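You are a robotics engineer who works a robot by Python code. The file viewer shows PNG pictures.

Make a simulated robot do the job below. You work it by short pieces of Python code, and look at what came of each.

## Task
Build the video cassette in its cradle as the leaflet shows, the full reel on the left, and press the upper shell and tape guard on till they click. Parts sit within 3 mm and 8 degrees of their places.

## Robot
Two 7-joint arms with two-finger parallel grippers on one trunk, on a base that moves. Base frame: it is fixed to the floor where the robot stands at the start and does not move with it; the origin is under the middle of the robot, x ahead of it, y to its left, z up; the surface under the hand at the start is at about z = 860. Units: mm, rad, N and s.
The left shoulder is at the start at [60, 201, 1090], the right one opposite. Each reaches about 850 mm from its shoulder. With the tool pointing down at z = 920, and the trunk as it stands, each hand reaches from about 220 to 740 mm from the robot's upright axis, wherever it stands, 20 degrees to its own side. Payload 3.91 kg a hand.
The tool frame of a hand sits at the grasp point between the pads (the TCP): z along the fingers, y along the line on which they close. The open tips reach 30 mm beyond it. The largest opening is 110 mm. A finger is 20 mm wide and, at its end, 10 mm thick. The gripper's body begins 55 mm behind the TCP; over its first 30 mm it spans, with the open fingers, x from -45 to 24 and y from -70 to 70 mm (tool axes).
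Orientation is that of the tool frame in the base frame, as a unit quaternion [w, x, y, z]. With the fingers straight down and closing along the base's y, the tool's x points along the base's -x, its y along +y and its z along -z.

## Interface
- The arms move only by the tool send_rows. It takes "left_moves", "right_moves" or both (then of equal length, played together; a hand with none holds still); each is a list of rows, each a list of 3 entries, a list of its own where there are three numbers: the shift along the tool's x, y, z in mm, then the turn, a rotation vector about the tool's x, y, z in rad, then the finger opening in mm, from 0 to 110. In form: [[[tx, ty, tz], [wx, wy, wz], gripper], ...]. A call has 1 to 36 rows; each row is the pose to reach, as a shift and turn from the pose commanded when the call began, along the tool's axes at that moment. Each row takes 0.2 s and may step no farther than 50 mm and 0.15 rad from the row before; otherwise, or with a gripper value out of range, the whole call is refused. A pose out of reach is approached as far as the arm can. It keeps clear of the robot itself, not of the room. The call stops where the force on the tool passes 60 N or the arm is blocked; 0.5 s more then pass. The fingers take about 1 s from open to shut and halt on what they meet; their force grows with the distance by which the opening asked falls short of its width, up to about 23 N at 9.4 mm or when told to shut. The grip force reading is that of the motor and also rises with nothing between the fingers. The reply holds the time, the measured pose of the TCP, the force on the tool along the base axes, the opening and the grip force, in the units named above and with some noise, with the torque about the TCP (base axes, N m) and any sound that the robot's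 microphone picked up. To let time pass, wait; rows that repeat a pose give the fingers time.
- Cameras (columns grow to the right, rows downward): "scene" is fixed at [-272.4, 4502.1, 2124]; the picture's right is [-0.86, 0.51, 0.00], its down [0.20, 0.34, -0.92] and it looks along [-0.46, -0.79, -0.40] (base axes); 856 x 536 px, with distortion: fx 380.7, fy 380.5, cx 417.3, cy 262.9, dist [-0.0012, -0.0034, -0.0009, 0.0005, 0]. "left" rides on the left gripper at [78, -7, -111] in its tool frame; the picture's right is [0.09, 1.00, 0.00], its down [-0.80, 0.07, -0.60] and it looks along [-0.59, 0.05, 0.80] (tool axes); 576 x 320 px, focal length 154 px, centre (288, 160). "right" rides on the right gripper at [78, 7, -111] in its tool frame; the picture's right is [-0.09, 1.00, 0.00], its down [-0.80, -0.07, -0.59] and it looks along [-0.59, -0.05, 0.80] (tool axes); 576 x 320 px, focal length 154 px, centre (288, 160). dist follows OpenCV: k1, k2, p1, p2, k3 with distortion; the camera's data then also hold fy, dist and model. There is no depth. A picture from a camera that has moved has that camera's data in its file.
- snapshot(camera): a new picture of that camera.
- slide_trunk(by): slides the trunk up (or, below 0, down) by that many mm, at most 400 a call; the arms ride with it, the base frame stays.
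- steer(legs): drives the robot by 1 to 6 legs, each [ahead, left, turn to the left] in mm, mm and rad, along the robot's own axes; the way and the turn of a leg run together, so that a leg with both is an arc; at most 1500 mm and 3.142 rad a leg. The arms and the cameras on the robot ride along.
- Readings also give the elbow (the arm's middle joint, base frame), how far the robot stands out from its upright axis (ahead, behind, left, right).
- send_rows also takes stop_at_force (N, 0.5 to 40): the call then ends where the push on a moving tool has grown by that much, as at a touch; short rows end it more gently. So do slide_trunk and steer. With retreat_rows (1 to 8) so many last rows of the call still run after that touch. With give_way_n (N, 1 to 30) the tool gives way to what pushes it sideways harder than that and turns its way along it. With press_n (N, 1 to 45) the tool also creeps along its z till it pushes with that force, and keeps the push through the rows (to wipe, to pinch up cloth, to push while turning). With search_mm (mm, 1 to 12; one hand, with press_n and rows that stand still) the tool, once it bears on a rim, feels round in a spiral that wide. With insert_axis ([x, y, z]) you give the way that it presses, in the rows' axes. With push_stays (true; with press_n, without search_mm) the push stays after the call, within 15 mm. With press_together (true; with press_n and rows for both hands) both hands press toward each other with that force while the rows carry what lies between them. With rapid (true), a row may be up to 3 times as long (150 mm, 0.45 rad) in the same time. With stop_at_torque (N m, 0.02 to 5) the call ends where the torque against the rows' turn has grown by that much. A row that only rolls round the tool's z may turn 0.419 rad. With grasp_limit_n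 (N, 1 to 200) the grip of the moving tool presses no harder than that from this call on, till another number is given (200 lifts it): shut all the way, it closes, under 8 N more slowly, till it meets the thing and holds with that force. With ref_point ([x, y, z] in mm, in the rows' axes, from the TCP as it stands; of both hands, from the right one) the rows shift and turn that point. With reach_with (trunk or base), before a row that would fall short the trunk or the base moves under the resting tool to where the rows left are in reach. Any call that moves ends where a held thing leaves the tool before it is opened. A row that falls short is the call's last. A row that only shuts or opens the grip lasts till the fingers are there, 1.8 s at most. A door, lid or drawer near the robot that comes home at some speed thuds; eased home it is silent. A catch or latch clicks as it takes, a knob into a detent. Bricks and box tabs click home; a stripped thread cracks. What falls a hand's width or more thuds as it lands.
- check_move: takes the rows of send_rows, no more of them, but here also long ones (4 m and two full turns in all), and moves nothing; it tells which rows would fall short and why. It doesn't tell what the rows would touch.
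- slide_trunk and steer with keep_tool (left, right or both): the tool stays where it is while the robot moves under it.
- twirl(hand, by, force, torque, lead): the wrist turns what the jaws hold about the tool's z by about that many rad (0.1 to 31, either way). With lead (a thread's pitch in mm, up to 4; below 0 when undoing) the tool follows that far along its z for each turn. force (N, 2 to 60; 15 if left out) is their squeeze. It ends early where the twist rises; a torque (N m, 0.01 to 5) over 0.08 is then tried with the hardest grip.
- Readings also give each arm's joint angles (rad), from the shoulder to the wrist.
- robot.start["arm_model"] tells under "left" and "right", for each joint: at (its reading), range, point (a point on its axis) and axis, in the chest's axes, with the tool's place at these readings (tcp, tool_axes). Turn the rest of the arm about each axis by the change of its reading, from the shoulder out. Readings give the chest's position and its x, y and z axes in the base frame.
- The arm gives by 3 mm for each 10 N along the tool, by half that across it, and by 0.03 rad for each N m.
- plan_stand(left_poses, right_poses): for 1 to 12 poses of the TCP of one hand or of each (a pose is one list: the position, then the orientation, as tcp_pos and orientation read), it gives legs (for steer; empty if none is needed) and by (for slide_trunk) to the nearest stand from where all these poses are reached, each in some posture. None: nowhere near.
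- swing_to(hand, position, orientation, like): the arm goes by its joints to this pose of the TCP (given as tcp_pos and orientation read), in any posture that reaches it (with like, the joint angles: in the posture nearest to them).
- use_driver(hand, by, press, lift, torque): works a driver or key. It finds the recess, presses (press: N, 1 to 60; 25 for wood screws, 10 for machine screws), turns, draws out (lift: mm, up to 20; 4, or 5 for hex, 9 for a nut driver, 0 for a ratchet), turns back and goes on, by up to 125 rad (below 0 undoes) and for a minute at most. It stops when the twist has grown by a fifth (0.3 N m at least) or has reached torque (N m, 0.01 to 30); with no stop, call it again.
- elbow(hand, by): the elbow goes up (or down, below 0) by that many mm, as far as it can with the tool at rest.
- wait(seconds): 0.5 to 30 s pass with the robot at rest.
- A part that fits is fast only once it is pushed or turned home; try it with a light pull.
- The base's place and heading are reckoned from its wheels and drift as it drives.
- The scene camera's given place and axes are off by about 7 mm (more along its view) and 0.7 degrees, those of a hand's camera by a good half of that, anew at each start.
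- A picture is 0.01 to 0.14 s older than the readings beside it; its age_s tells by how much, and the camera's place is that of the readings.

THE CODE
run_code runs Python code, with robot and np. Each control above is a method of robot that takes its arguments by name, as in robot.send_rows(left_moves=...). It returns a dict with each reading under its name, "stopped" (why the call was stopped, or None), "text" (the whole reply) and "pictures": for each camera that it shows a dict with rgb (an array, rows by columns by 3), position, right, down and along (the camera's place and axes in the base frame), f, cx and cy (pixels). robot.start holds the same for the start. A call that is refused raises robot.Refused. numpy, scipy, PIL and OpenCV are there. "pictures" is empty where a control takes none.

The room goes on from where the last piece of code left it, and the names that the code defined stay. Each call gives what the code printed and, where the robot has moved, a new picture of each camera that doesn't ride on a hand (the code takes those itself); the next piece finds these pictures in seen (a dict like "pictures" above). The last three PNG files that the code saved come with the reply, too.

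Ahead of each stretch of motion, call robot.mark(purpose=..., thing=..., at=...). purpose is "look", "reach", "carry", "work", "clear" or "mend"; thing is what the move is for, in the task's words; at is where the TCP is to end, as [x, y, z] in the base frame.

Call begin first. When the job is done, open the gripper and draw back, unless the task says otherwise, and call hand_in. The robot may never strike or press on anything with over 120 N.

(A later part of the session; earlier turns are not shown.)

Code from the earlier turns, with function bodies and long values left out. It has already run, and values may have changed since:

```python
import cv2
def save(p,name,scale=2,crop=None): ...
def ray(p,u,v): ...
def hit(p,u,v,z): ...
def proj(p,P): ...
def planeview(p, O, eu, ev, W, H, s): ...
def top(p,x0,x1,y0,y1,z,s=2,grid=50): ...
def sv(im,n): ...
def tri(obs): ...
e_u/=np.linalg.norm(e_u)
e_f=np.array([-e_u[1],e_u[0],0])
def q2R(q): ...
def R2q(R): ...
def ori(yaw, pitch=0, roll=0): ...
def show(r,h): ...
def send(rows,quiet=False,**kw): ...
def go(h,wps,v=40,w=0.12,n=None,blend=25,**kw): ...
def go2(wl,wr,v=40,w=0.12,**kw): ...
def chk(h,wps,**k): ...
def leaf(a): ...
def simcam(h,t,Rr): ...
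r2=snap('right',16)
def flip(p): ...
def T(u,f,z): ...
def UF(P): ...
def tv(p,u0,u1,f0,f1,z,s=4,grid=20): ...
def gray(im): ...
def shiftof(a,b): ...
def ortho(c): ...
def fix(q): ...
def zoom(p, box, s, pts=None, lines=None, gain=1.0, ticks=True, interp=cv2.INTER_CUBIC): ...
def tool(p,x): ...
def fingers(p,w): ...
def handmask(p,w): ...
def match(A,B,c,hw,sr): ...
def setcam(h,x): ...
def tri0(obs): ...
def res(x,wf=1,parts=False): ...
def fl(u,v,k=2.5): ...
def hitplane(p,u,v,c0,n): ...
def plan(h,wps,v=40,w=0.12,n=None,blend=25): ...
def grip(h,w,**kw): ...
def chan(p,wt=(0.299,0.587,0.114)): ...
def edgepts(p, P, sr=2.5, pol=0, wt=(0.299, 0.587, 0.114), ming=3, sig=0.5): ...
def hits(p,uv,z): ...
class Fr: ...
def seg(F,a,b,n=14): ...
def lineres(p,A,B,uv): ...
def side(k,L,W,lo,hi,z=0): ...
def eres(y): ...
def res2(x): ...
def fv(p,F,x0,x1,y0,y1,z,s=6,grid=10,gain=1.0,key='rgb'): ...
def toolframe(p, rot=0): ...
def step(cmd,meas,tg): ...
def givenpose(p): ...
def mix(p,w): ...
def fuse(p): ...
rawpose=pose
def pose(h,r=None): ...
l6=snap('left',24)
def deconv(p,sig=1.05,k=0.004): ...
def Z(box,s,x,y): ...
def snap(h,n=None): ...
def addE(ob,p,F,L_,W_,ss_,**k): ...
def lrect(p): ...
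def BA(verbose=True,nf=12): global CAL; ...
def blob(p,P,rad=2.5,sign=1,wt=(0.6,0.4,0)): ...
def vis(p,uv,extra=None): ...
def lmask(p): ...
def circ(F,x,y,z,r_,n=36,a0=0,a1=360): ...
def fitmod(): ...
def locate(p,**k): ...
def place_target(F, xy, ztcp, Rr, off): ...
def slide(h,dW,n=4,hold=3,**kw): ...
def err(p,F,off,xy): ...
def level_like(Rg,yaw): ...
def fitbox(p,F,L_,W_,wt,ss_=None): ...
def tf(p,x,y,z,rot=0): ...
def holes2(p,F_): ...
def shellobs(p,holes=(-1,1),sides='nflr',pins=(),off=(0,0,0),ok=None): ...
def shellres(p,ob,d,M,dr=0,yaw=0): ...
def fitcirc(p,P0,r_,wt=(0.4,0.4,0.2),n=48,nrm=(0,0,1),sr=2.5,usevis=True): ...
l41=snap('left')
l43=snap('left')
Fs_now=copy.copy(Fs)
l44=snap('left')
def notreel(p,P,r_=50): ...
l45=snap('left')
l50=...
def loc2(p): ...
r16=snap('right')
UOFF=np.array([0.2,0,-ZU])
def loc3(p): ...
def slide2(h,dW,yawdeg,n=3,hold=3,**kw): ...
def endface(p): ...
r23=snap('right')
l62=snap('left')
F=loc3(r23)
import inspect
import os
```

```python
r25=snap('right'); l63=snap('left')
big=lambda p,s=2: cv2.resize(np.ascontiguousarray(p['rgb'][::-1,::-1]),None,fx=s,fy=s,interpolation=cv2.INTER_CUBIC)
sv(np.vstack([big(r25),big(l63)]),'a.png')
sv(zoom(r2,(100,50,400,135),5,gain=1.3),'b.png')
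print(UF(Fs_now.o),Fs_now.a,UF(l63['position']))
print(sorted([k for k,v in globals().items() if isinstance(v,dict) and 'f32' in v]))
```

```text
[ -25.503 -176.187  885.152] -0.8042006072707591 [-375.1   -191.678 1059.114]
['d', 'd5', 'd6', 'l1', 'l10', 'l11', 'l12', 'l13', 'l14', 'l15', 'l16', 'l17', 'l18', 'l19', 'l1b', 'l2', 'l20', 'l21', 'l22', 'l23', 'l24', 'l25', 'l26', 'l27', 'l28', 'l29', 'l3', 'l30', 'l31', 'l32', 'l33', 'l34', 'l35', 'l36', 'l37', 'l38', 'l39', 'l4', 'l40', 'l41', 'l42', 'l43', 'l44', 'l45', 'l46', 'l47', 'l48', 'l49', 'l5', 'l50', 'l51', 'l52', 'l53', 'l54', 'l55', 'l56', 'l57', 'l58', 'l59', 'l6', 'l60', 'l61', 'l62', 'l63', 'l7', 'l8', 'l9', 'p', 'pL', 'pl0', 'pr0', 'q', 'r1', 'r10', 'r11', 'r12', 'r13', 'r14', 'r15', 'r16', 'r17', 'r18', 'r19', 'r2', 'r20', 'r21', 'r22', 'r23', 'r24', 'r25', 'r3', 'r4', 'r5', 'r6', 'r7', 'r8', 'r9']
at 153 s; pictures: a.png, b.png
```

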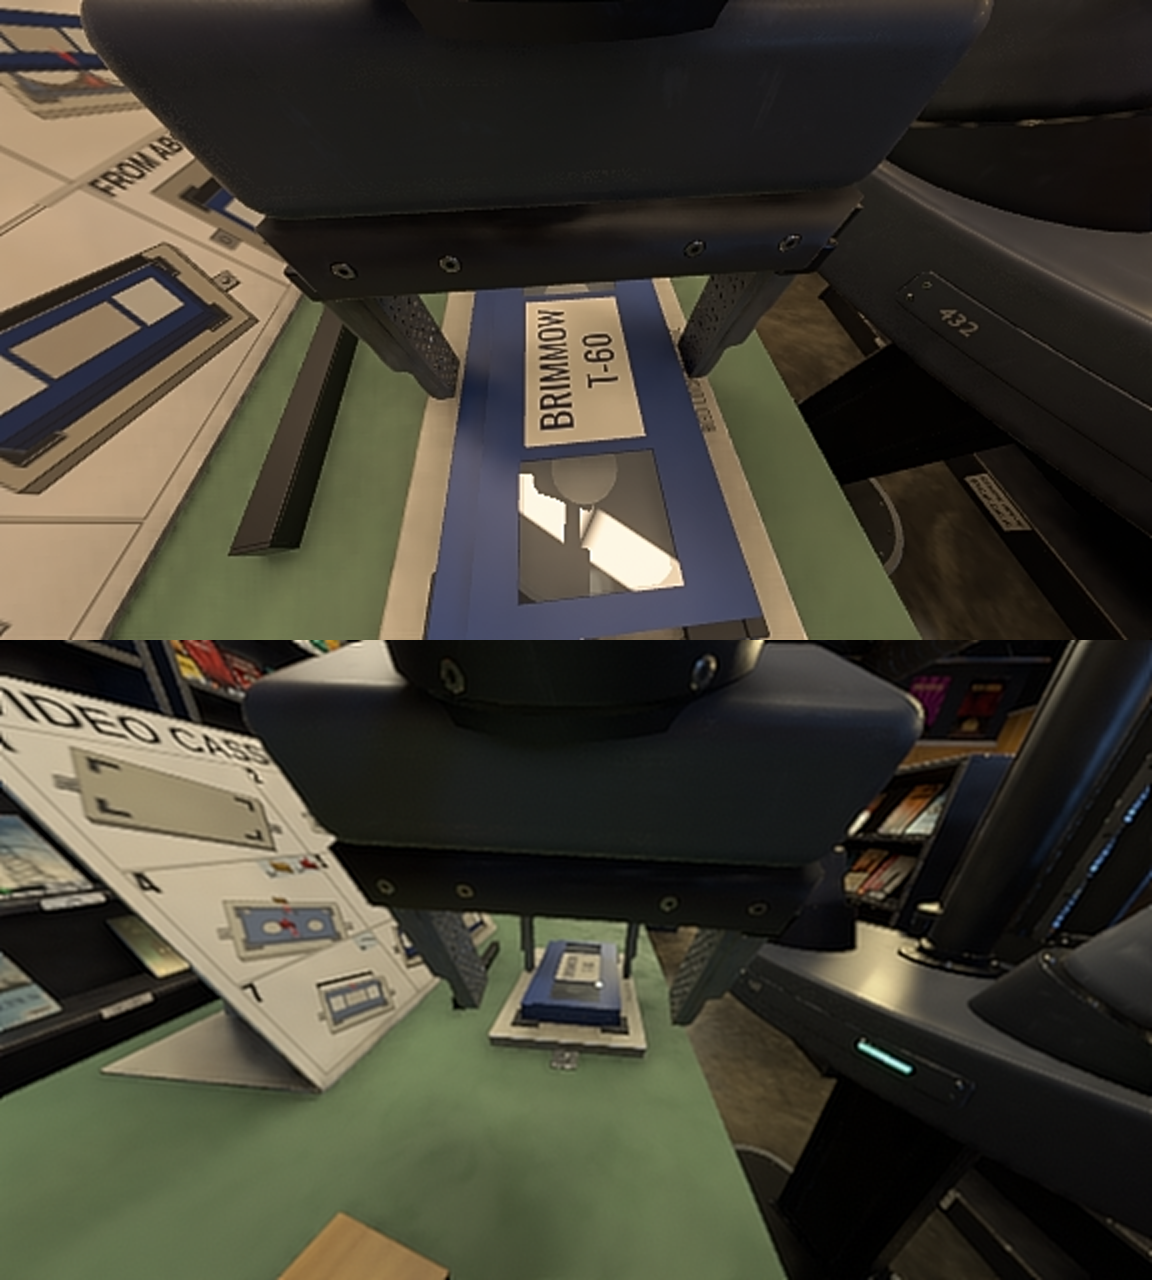

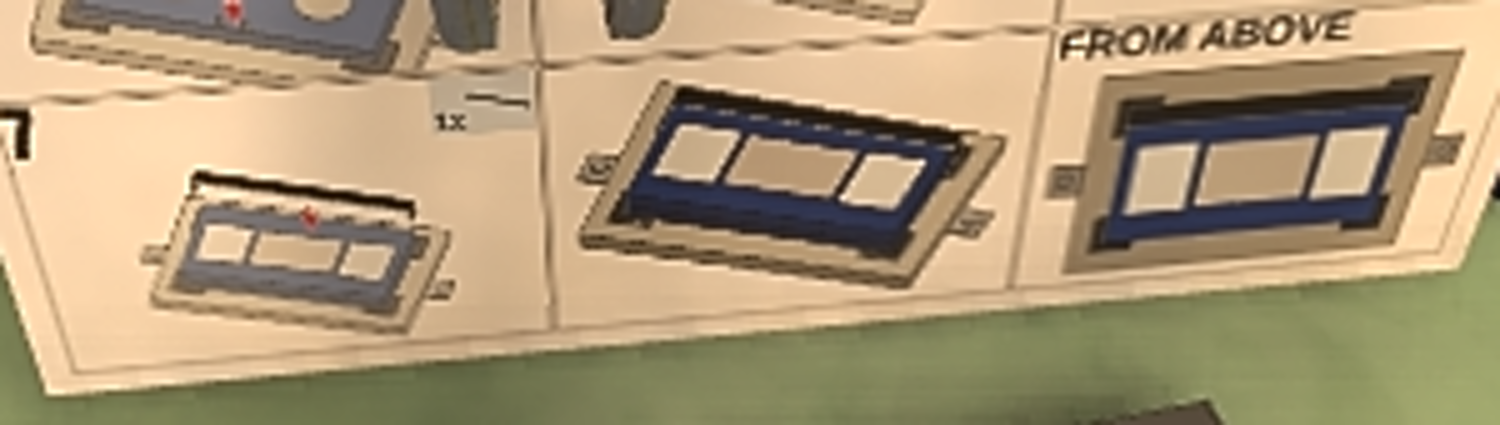

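```python
r25=snap('right',30)
sv(np.hstack([zoom(r25,(395,30,475,130),9,gain=3.0),zoom(r25,(325,0,405,100),9,gain=2.0)]),'a.png')
# best views of leaflet step 7
nL=np.cos(np.radians(60))*np.array([0,0,1.])-np.sin(np.radians(60))*e_f
eS=np.cos(np.radians(60))*e_f+np.sin(np.radians(60))*np.array([0,0,1.])
P7=T(-140,2,860)+eS*50
sc=[]
for k,v in list(globals().items()):
    if isinstance(v,dict) and 'f32' in v and k[0] in 'lr' and len(k)>1:
        uv=proj(v,P7); d_=P7-np.array(v['position'])
        if 0<uv[0]<576 and 0<uv[1]<320 and d_@np.array(v['along'])>0:
            a_=proj(v,P7+e_u*10)-uv; b_=proj(v,P7+eS*10)-uv; sc.append((round(abs(a_[0]*b_[1]-a_[1]*b_[0])),k,uv.round()))
print(sorted(sc,key=lambda x:-x[0])[:12])
```

```text
[(218, 'l43', array([ 40., 110.])), (215, 'l42', array([ 42., 111.])), (174, 'l41', array([68., 94.])), (91, 'l18', array([ 17., 191.])), (89, 'l17', array([ 17., 189.])), (77, 'l9', array([ 99., 211.])), (76, 'l8', array([100., 211.])), (76, 'l16', array([ 34., 180.])), (63, 'r9', array([151., 234.])), (63, 'r10', array([151., 234.])), (61, 'l7', array([116., 200.])), (57, 'r8', array([156., 227.]))]
at 153 s; pictures: a.png
```

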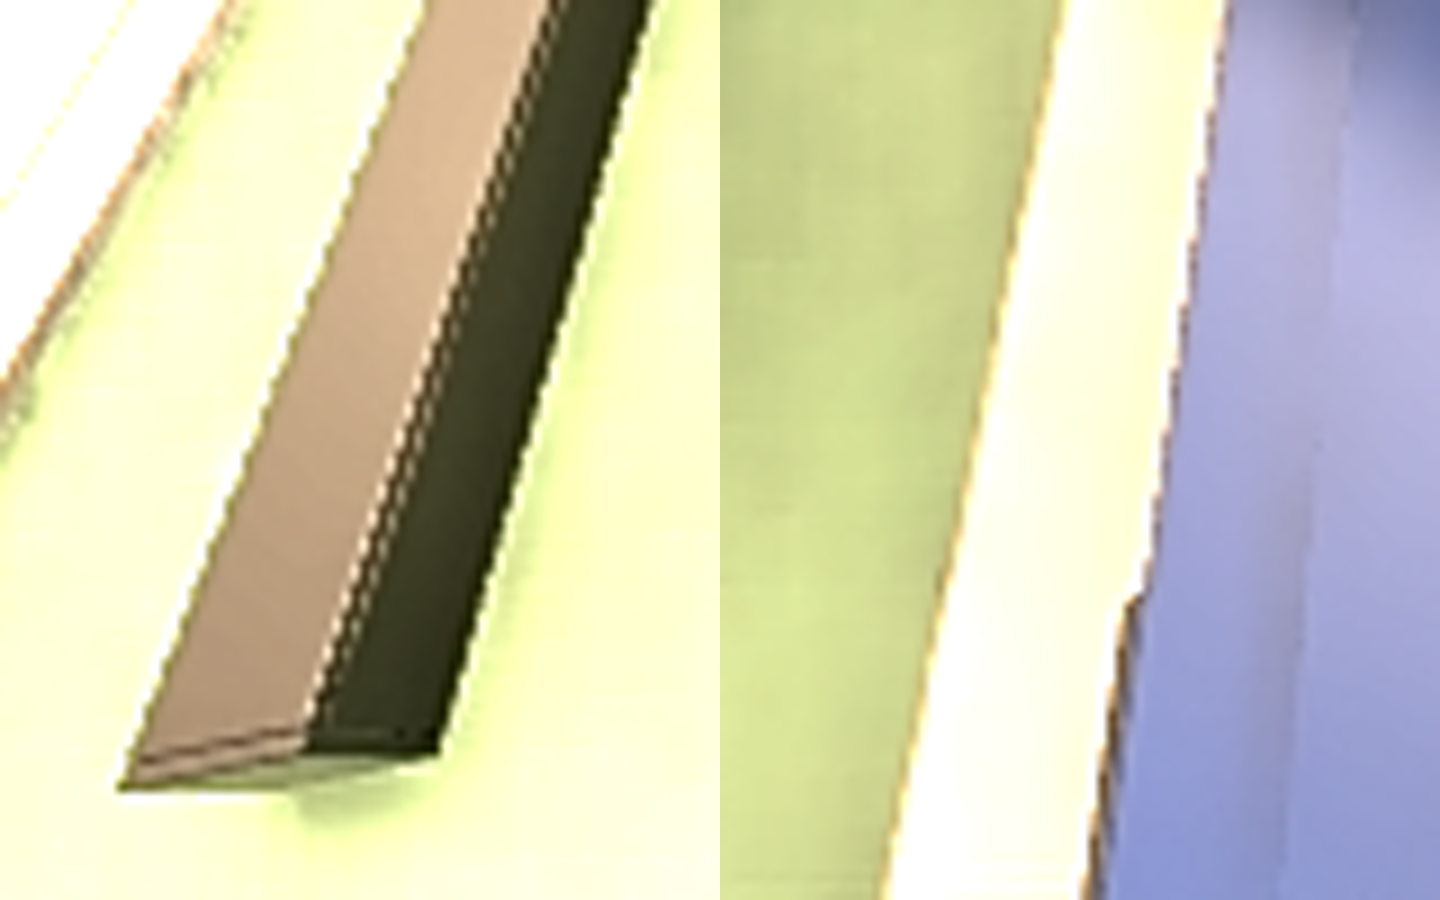

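```python
def lv(p,u0,u1,s0,s1,s=8,gain=1.4):
    q=dict(p); q['rgb']=np.clip(p['f32']*gain,0,255).astype(np.uint8)
    return planeview(q,T(u0,2,860)+eS*s1,e_u,-eS,u1-u0,s1-s0,s)
sv(np.vstack([lv(l43,-205,-65,10,105),lv(l41,-205,-65,10,105)]),'a.png')
sv(np.vstack([lv(r16,-75,75,10,100),lv(r25,-75,75,10,100)]),'b.png')
```

```text
at 153 s; pictures: a.png, b.png
```

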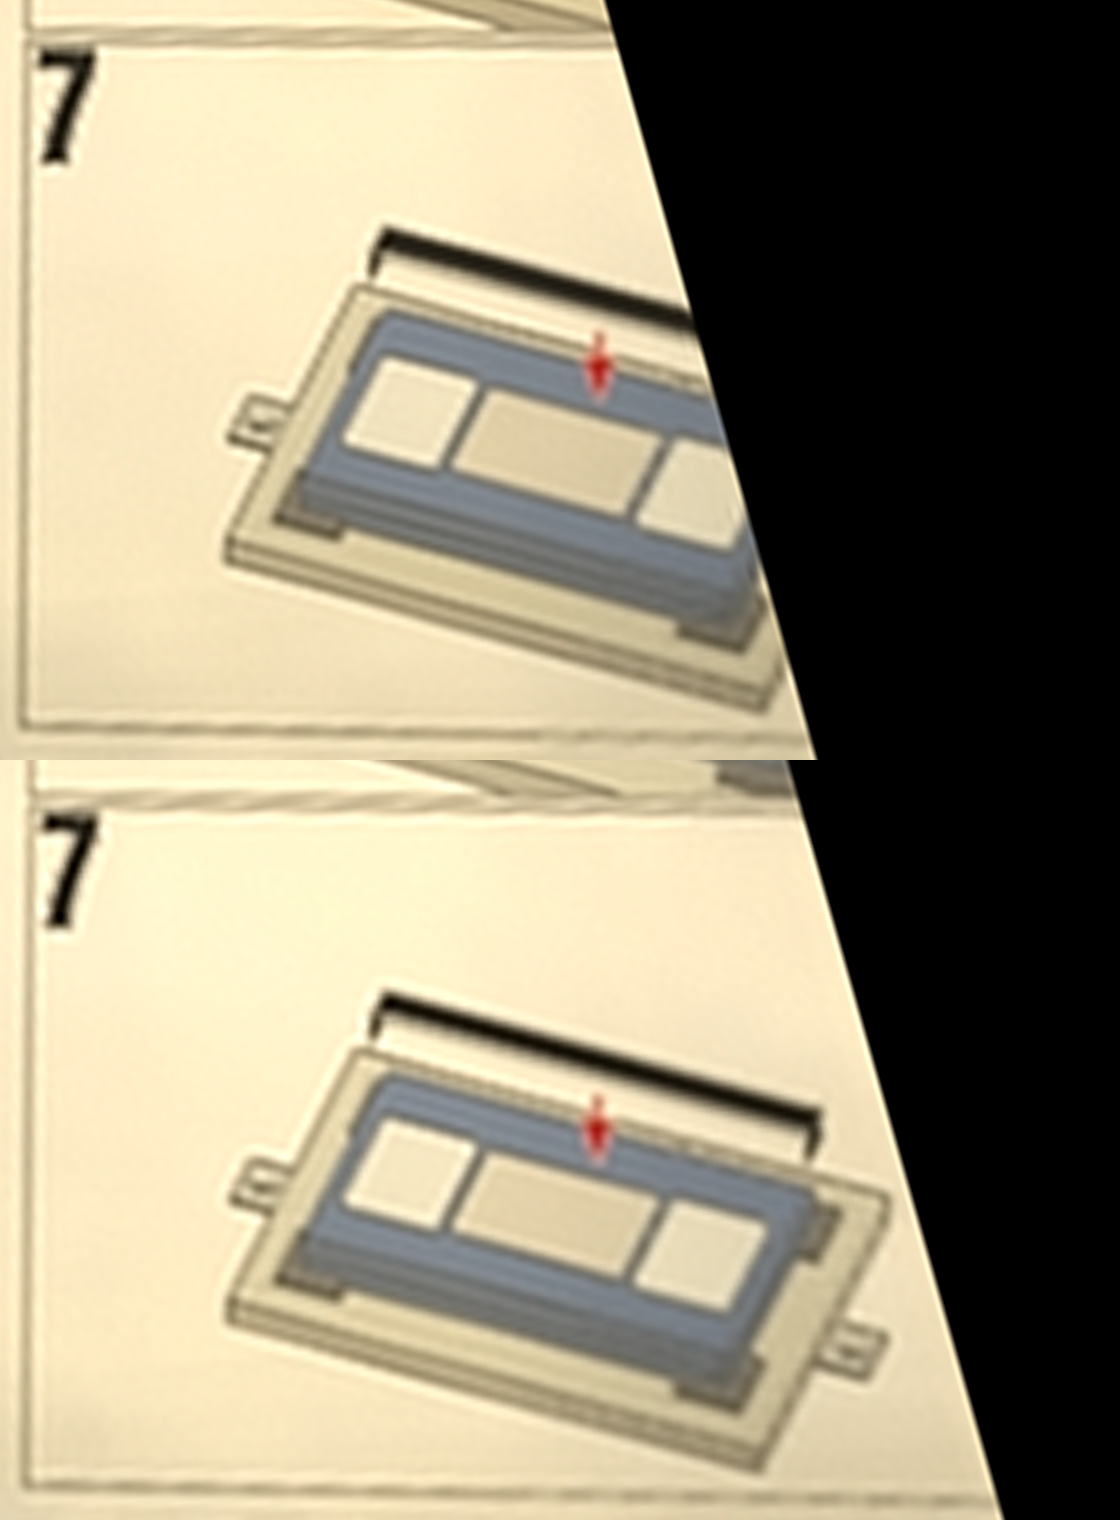

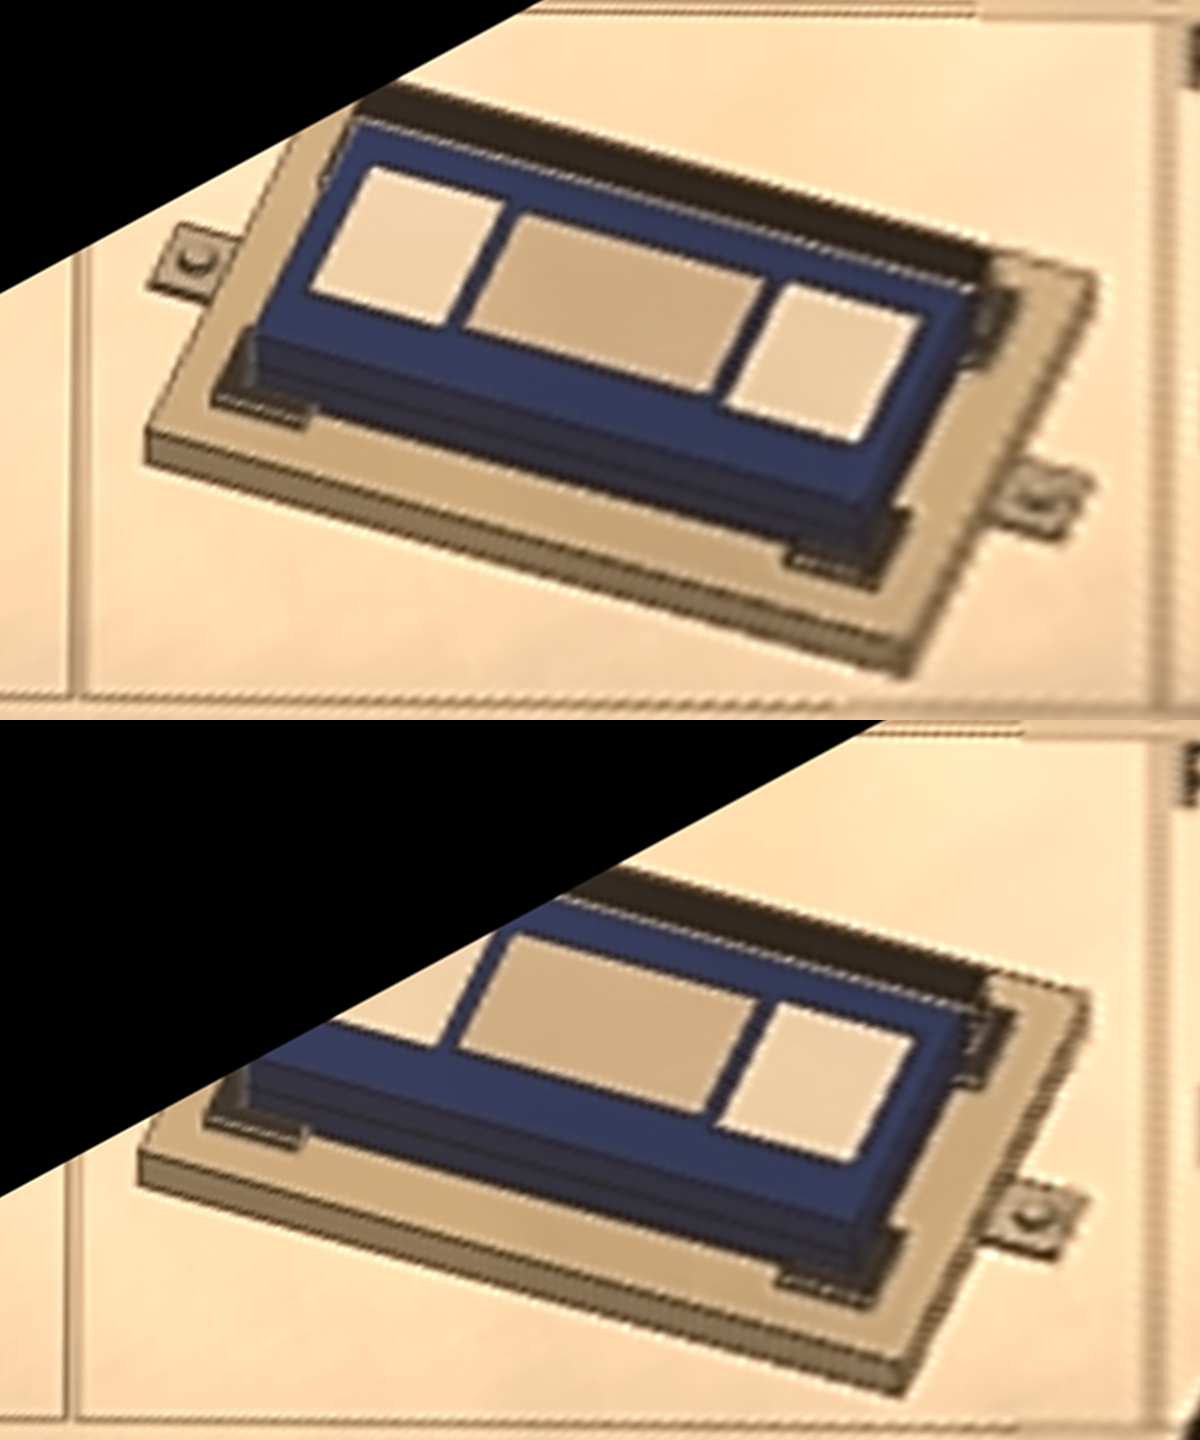

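```python
Fg=Fr(10.3,-39.3,877,4.1)
for p in (r2,r16,r25,l50): fitbox(p,Fg,186,14.3,(0,1,0),[('f',-88,20),('n',-88,20),('l',-5,5)])
P0,R0=pose('right'); YG=-23.04+4.1-90
wps=[(P0+[0,0,26],R0,110),(Fg(-10,-50,72),ori(YG),60),(Fg(0,0,62),ori(YG),34),(Fg(0,0,46),ori(YG),34)]
chk('right',wps,blend=15)
for rw in plan('right',wps,blend=15): print(UF(P0+R0.apply(rw[0])).round(0),rw[2])
```

```text
{'f': (7.05, 0.38), 'n': (-7.56, 0.12), 'l': (-93.17, -8.25)}
{'f': (7.55, -0.13), 'n': (-6.88, -0.04), 'l': (-93.49, -9.94)}
{'f': (7.27, 0.04), 'n': (-7.1, 0.14), 'l': (-93.66, 1.56)}
{'f': (7.62, 0.1), 'n': (-7.21, 0.09), 'l': (-92.74, 0.07)}
7 every row is in reach
[ -25. -177.  932.] 110.0
[ -21. -167.  945.] 103.9
[ -10. -131.  947.] 83.7
[  2. -96. 948.] 63.4
[  8. -60. 943.] 44.6
[ 10. -40. 934.] 34.0
[ 10. -39. 923.] 34.0
at 153 s; pictures: scene
```

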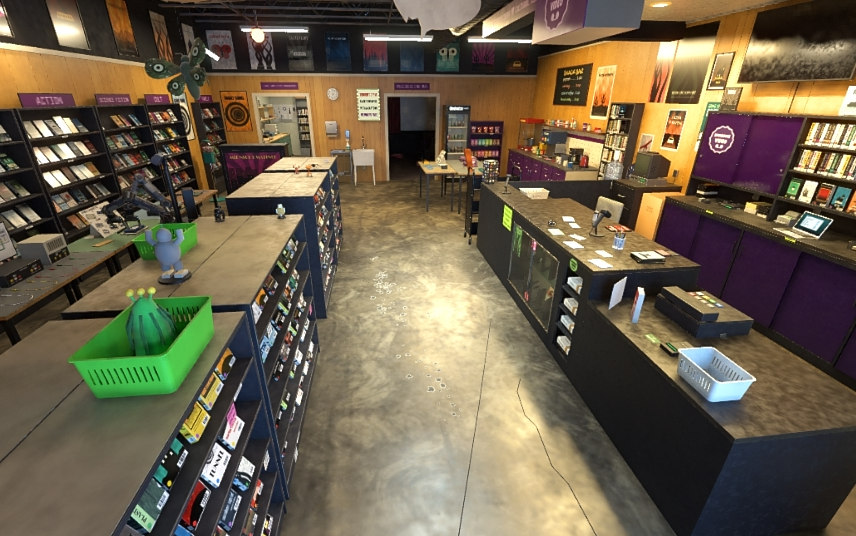

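```python
Fg=Fr(*UF(Fg(0,0.15,0))[:2],877,4.15); YG=-23.04+4.15-90
wps=[(P0+[0,0,38],R0,110),(Fg(-10,-45,78),ori(YG),56),(Fg(0,0,64),ori(YG),34),(Fg(0,0,46),ori(YG),34)]
robot.mark(purpose='reach',thing='tape guard',at=Fg(0,0,27.5).round(1).tolist())
go('right',wps,v=30,blend=14)
r26=snap('right',20); l64=snap('left')
print(Fg.inv(r26['tcp'][0]))
fitbox(r26,Fg,186,14.3,(0,1,0),[('f',-88,-20),('n',-88,-20),('l',-5,5)])
sv(np.vstack([big(r26),big(l64)]),'a.png')
```

```text
right t 155.1 pos [ 501.5 -243.6  923.1] ypr [-109.06   -0.23   -0.12] F [-0.1, 1.0, 0.1] T [-0.03, 0.01, 0.0] w 34.1 gf 0.1 stopped None
  >> ["right joints allow a turn about the tool's z of: [1.92, -5.585]"]
[ 0.271  1.17  46.29 ]
{'f': (7.81, -0.53), 'n': (-6.41, 0.12), 'l': (-93.63, 0.42)}
at 155 s; pictures: scene, a.png
```

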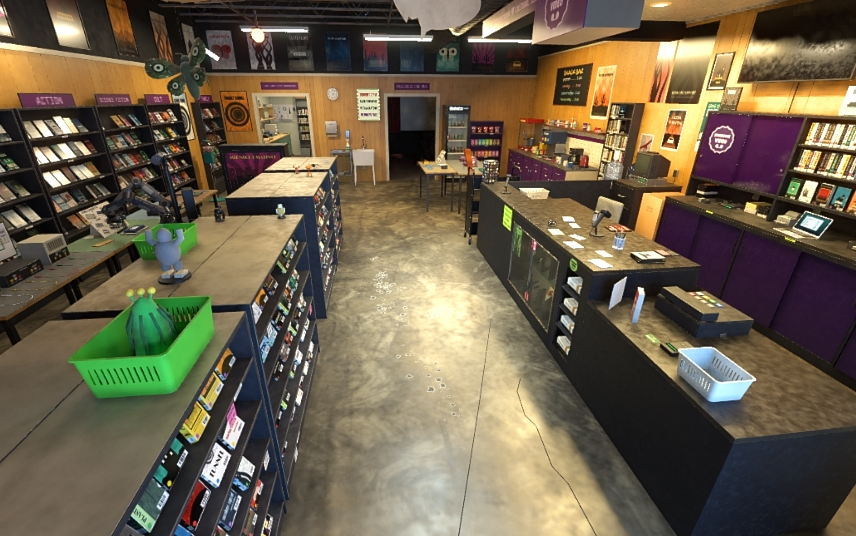

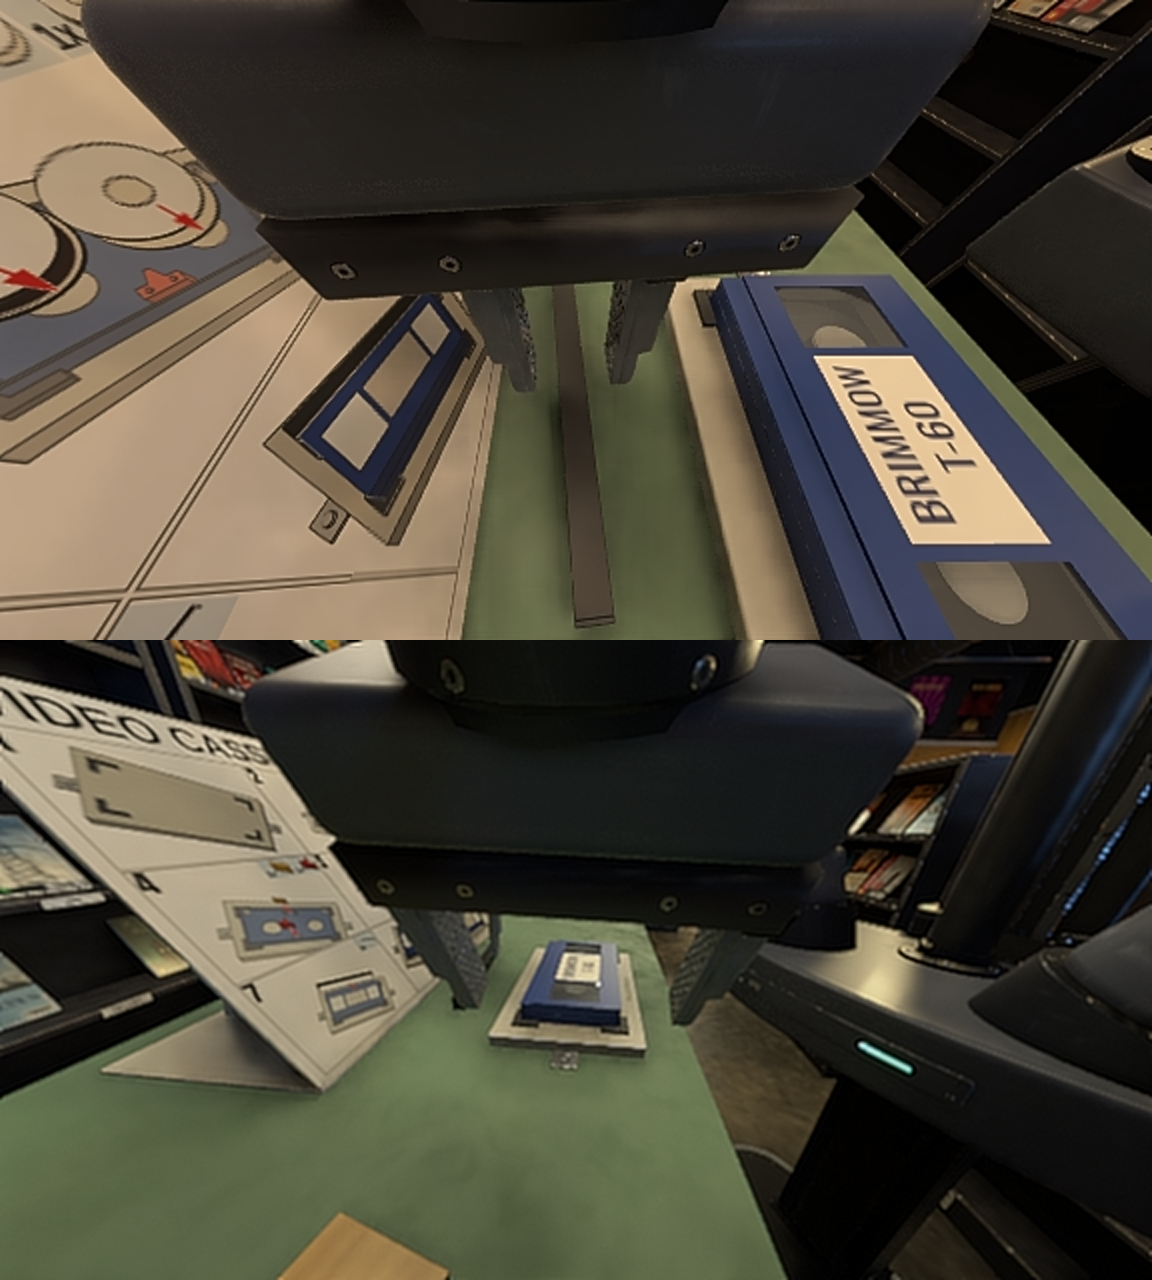

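```python
sv(np.hstack([zoom(r26,(170,130,250,200),10,gain=2.5),zoom(r26,(110,0,200,70),10,gain=2.5)]),'a.png')
# profile across the cassette's far edge, on the plane z=13 (Fs_now)
def prof(p,F,xs,ys,z):
    X,Y=np.meshgrid(xs,ys); P=np.array([F(x,y,z) for x,y in zip(X.ravel(),Y.ravel())]); uv=proj(p,P).astype(np.float32)-0.5
    v=cv2.remap(p['f32'].astype(np.float32),uv[:,0].reshape(X.shape),uv[:,1].reshape(X.shape),cv2.INTER_CUBIC); return v.mean(1)
import matplotlib; matplotlib.use('Agg')
```

```text
Traceback (most recent call last):
  File "code85", line 6, in <module>
    import matplotlib; matplotlib.use('Agg')
    ^^^^^^^^^^^^^^^^^
ModuleNotFoundError: No module named 'matplotlib'
at 155 s; pictures: a.png
```

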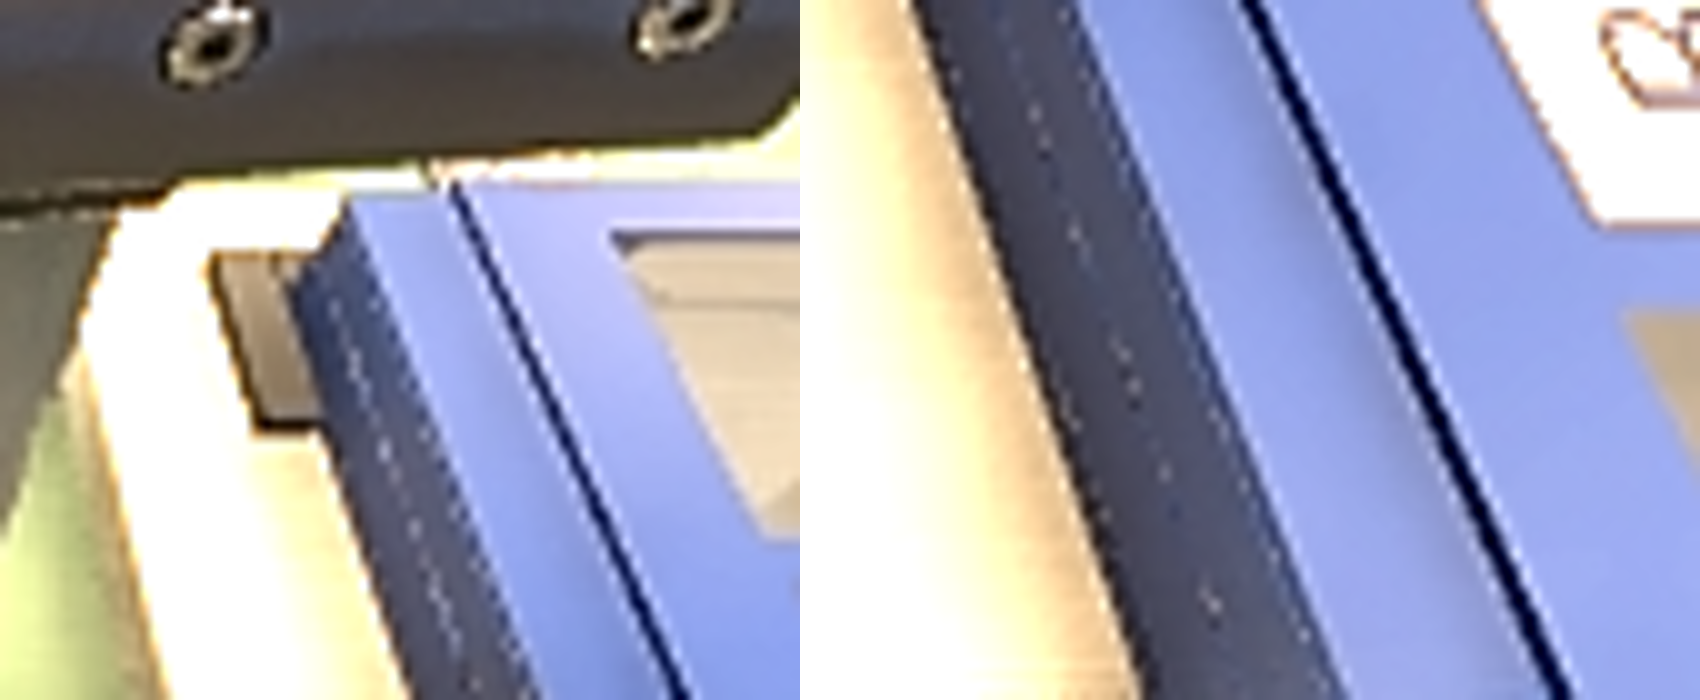

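```python
def plot(curves,x0,x1,ymax=160,W=1200,H=300,step=2):
    im=np.full((H,W,3),255,np.uint8)
    for x in np.arange(np.ceil(x0/step)*step,x1,step):
        i=int((x-x0)/(x1-x0)*W); cv2.line(im,(i,0),(i,H),(220,220,220),1); cv2.putText(im,str(int(x)),(i-8,12),0,0.4,(0,0,0),1)
    for xs,v in curves:
        for c,col in enumerate([(255,0,0),(0,160,0),(0,0,255)]):
            pts=np.stack([(xs-x0)/(x1-x0)*W,H-v[:,c]/ymax*H],1).astype(np.int32); cv2.polylines(im,[pts],False,col,1,cv2.LINE_AA)
    return im
ys=np.arange(15,75,0.1)
ims=[plot([(ys,prof(p,Fs_now,np.arange(-35,20,0.7),ys,13))],15,75,200) for p in (r26,)]
ims+=[plot([(ys,prof(p,Fs_now,np.arange(-80,-45,0.7),ys,13))],15,75,200) for p in (r25,)]
ims+=[plot([(ys,prof(p,Fs_now,np.arange(-35,-18,0.7),ys,13))],15,75,200) for p in (r25,)]
yg=np.arange(-30,30,0.1)
ims+=[plot([(yg,prof(p,Fg,np.arange(-88,-30,0.7),yg,0))],-30,30,140) for p in (r25,r26)]
sv(np.vstack(ims),'b.png')
for p in (r25,r26): print(Fs_now.inv(np.array(p['position'])),Fg.inv(np.array(p['position'])))
```

```text
[-70.429   3.907 140.487] [-115.444 -124.113  148.639]
[-36.743 137.252 145.037] [-70.368   5.825 153.189]
at 155 s; pictures: b.png
```

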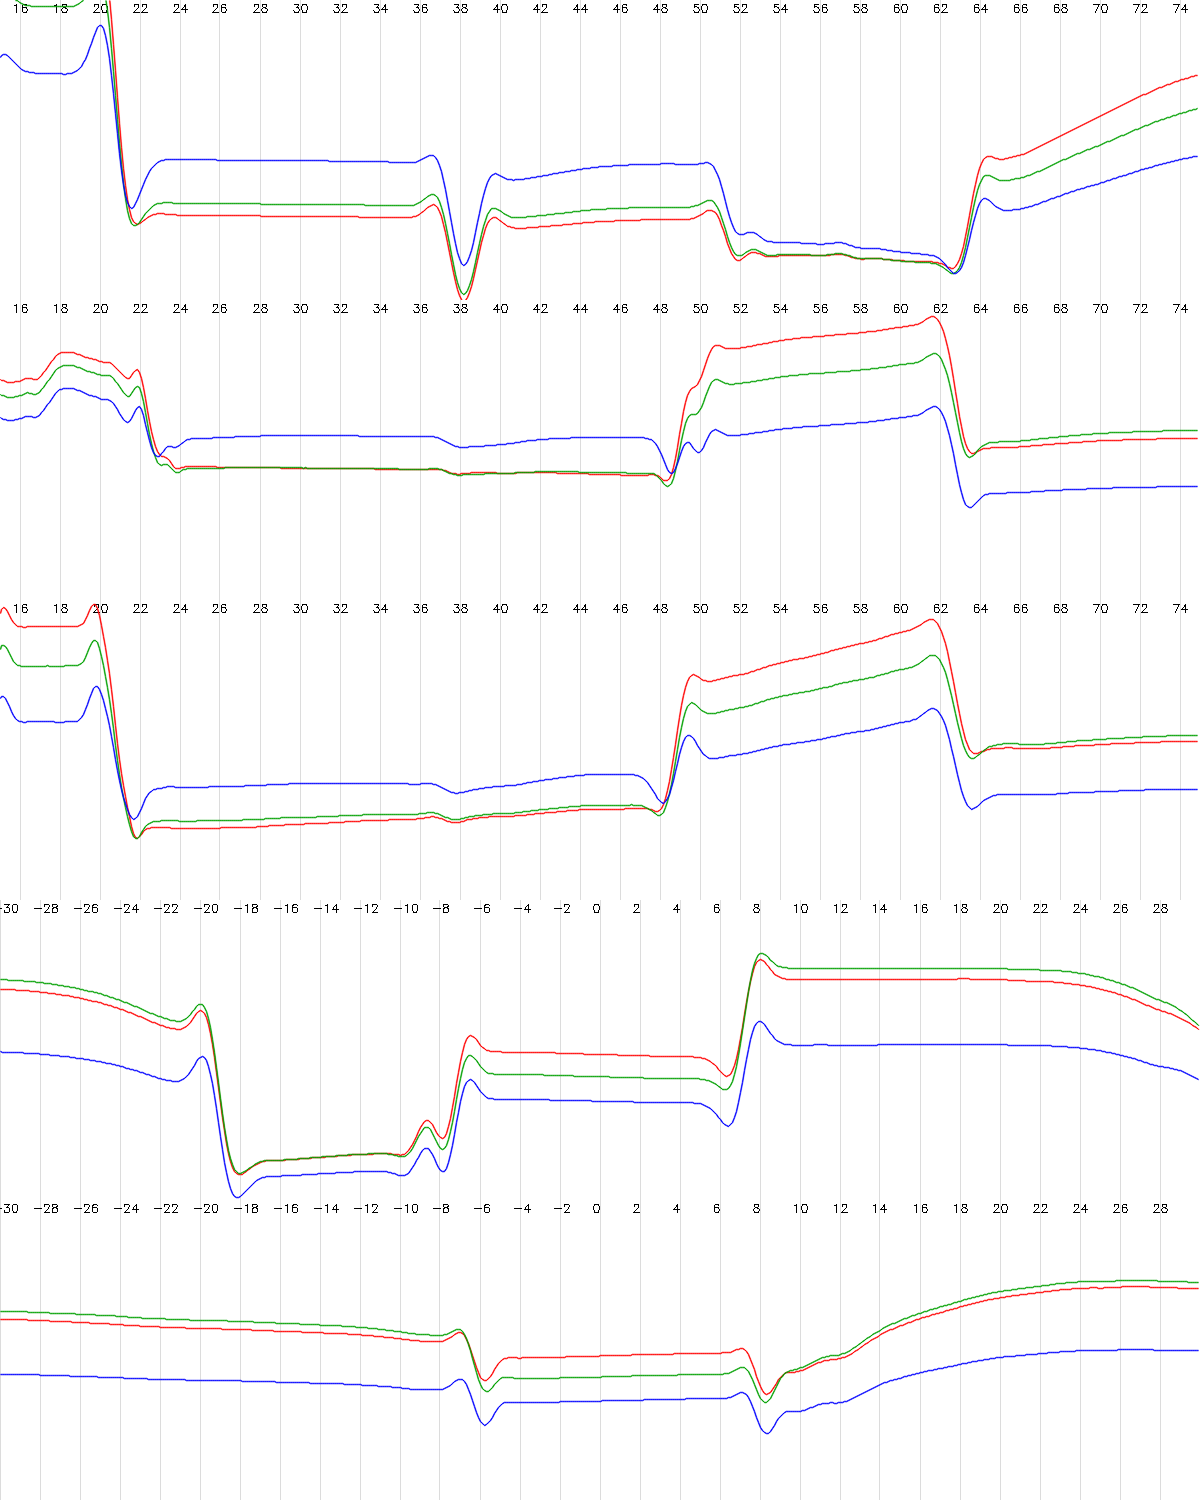

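```python
Fg=Fr(*UF(Fg(0,0.4,0))[:2],876.5,4.1); YG=-23.04+4.1-90
go('right',[(Fg(0,0,27.2),ori(YG),26)],n=3)
r27=snap('right',20)
print(Fg.inv(r27['tcp'][0]),Fg.inv(rawpose('right')[0]))
fitbox(r27,Fg,187.4,14.3,(0,1,0),[('f',-88,-20),('n',-88,-20),('l',-5,5)])
ims=[plot([(ys,prof(r27,Fs_now,np.arange(-30,20,0.7),ys,13))],15,75,200),plot([(yg,prof(r27,Fg,np.arange(-88,-30,0.7),yg,0))],-30,30,140)]
sv(np.vstack(ims),'b.png')
box=lambda F,L,W,z:[F(-L/2,-W/2,z),F(L/2,-W/2,z),F(L/2,W/2,z),F(-L/2,W/2,z),F(-L/2,-W/2,z)]
w_=r27['w']/2
tips=[[tool(r27,[x,s_*y,30]) for x,y in ((10,w_),(10,w_+10),(-10,w_+10),(-10,w_),(10,w_))] for s_ in (1,-1)]
sv(np.hstack([zoom(r27,(255,105,325,185),10,gain=2.2),zoom(r27,(255,105,325,185),10,gain=2.2,lines=tips)]),'a.png')
```

```text
right t 156.0 pos [ 499.9 -241.3  903.4] ypr [-108.8    -0.28    0.2 ] F [-0.3, 0.1, 0.9] T [0.0, 0.03, 0.02] w 26.1 gf 0.0 stopped None
  >> ["right joints allow a turn about the tool's z of: [1.92, -5.585]"]
[-1.424 -1.417 27.376] [-1.732 -1.043 26.9  ]
{'f': (6.14, -0.57), 'n': (-8.3, 0.05), 'l': (-94.09, -0.39)}
at 156 s; pictures: scene, b.png, a.png
```

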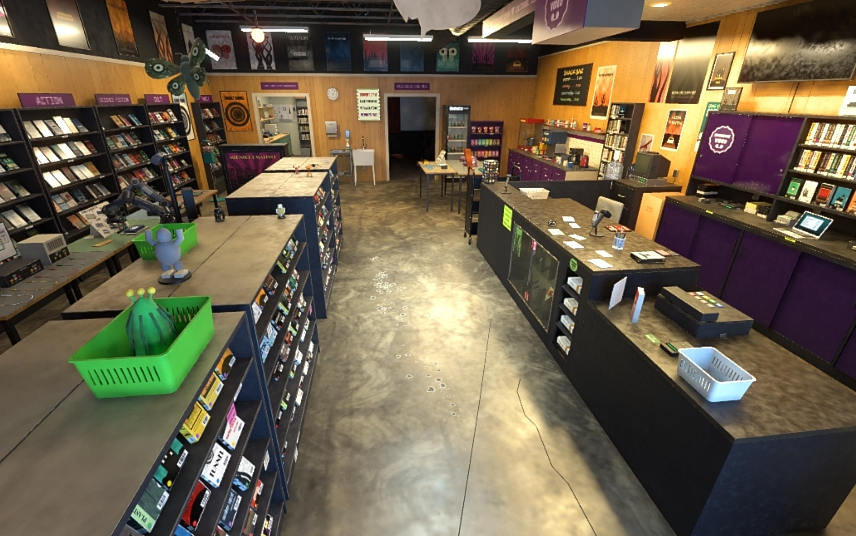

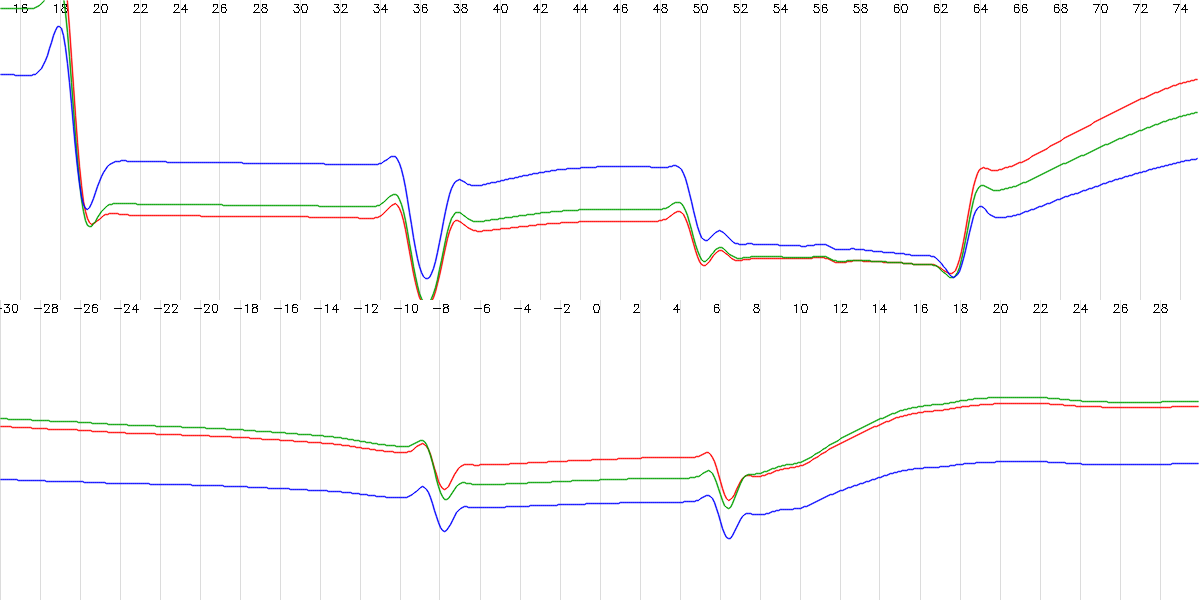

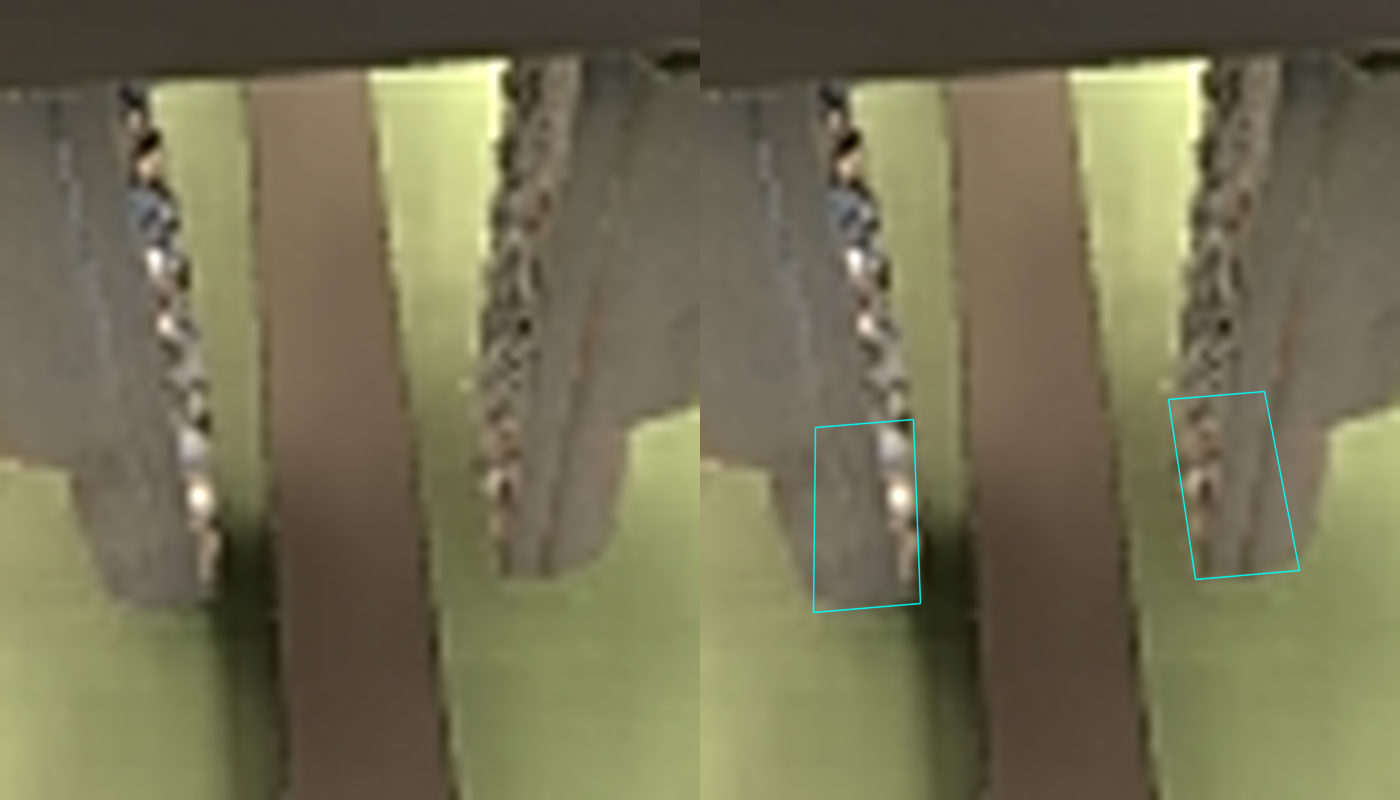

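```python
grip('right',0,grasp_limit_n=10)
r28=snap('right',20)
Ft=tf(r28,0,0,-27,90)  # x along the guard (away from the camera), y to the left
print(Ft.M.round(2),Fg.M.round(2))
for p in (r27,r28): fitbox(p,tf(p,0,0,-27,90),186,14.3,(0,1,0),[('f',-88,-20),('n',-88,-20),('l',-5,5)])
sv(np.hstack([zoom(r27,(255,0,325,185),6,gain=2.2),zoom(r28,(255,0,325,185),6,gain=2.2)]),'a.png')
```

```text
right t 157.2 pos [ 499.7 -241.3  903.9] ypr [-108.8    -0.16   -0.03] F [-0.2, 0.4, 0.3] T [-0.03, 0.0, 0.0] w 14.2 gf 8.5 stopped None
  >> ["right joints allow a turn about the tool's z of: [1.92, -5.585]"]
[[-0.32 -0.95 -0.  ]
 [ 0.95 -0.32 -0.  ]
 [-0.   -0.    1.  ]] [[-0.32 -0.95  0.  ]
 [ 0.95 -0.32  0.  ]
 [ 0.    0.    1.  ]]
{'f': (7.62, -0.68), 'n': (-6.75, 0.07)}
{'f': (7.03, -0.4), 'n': (-7.29, 0.06)}
at 157 s; pictures: scene, a.png
```

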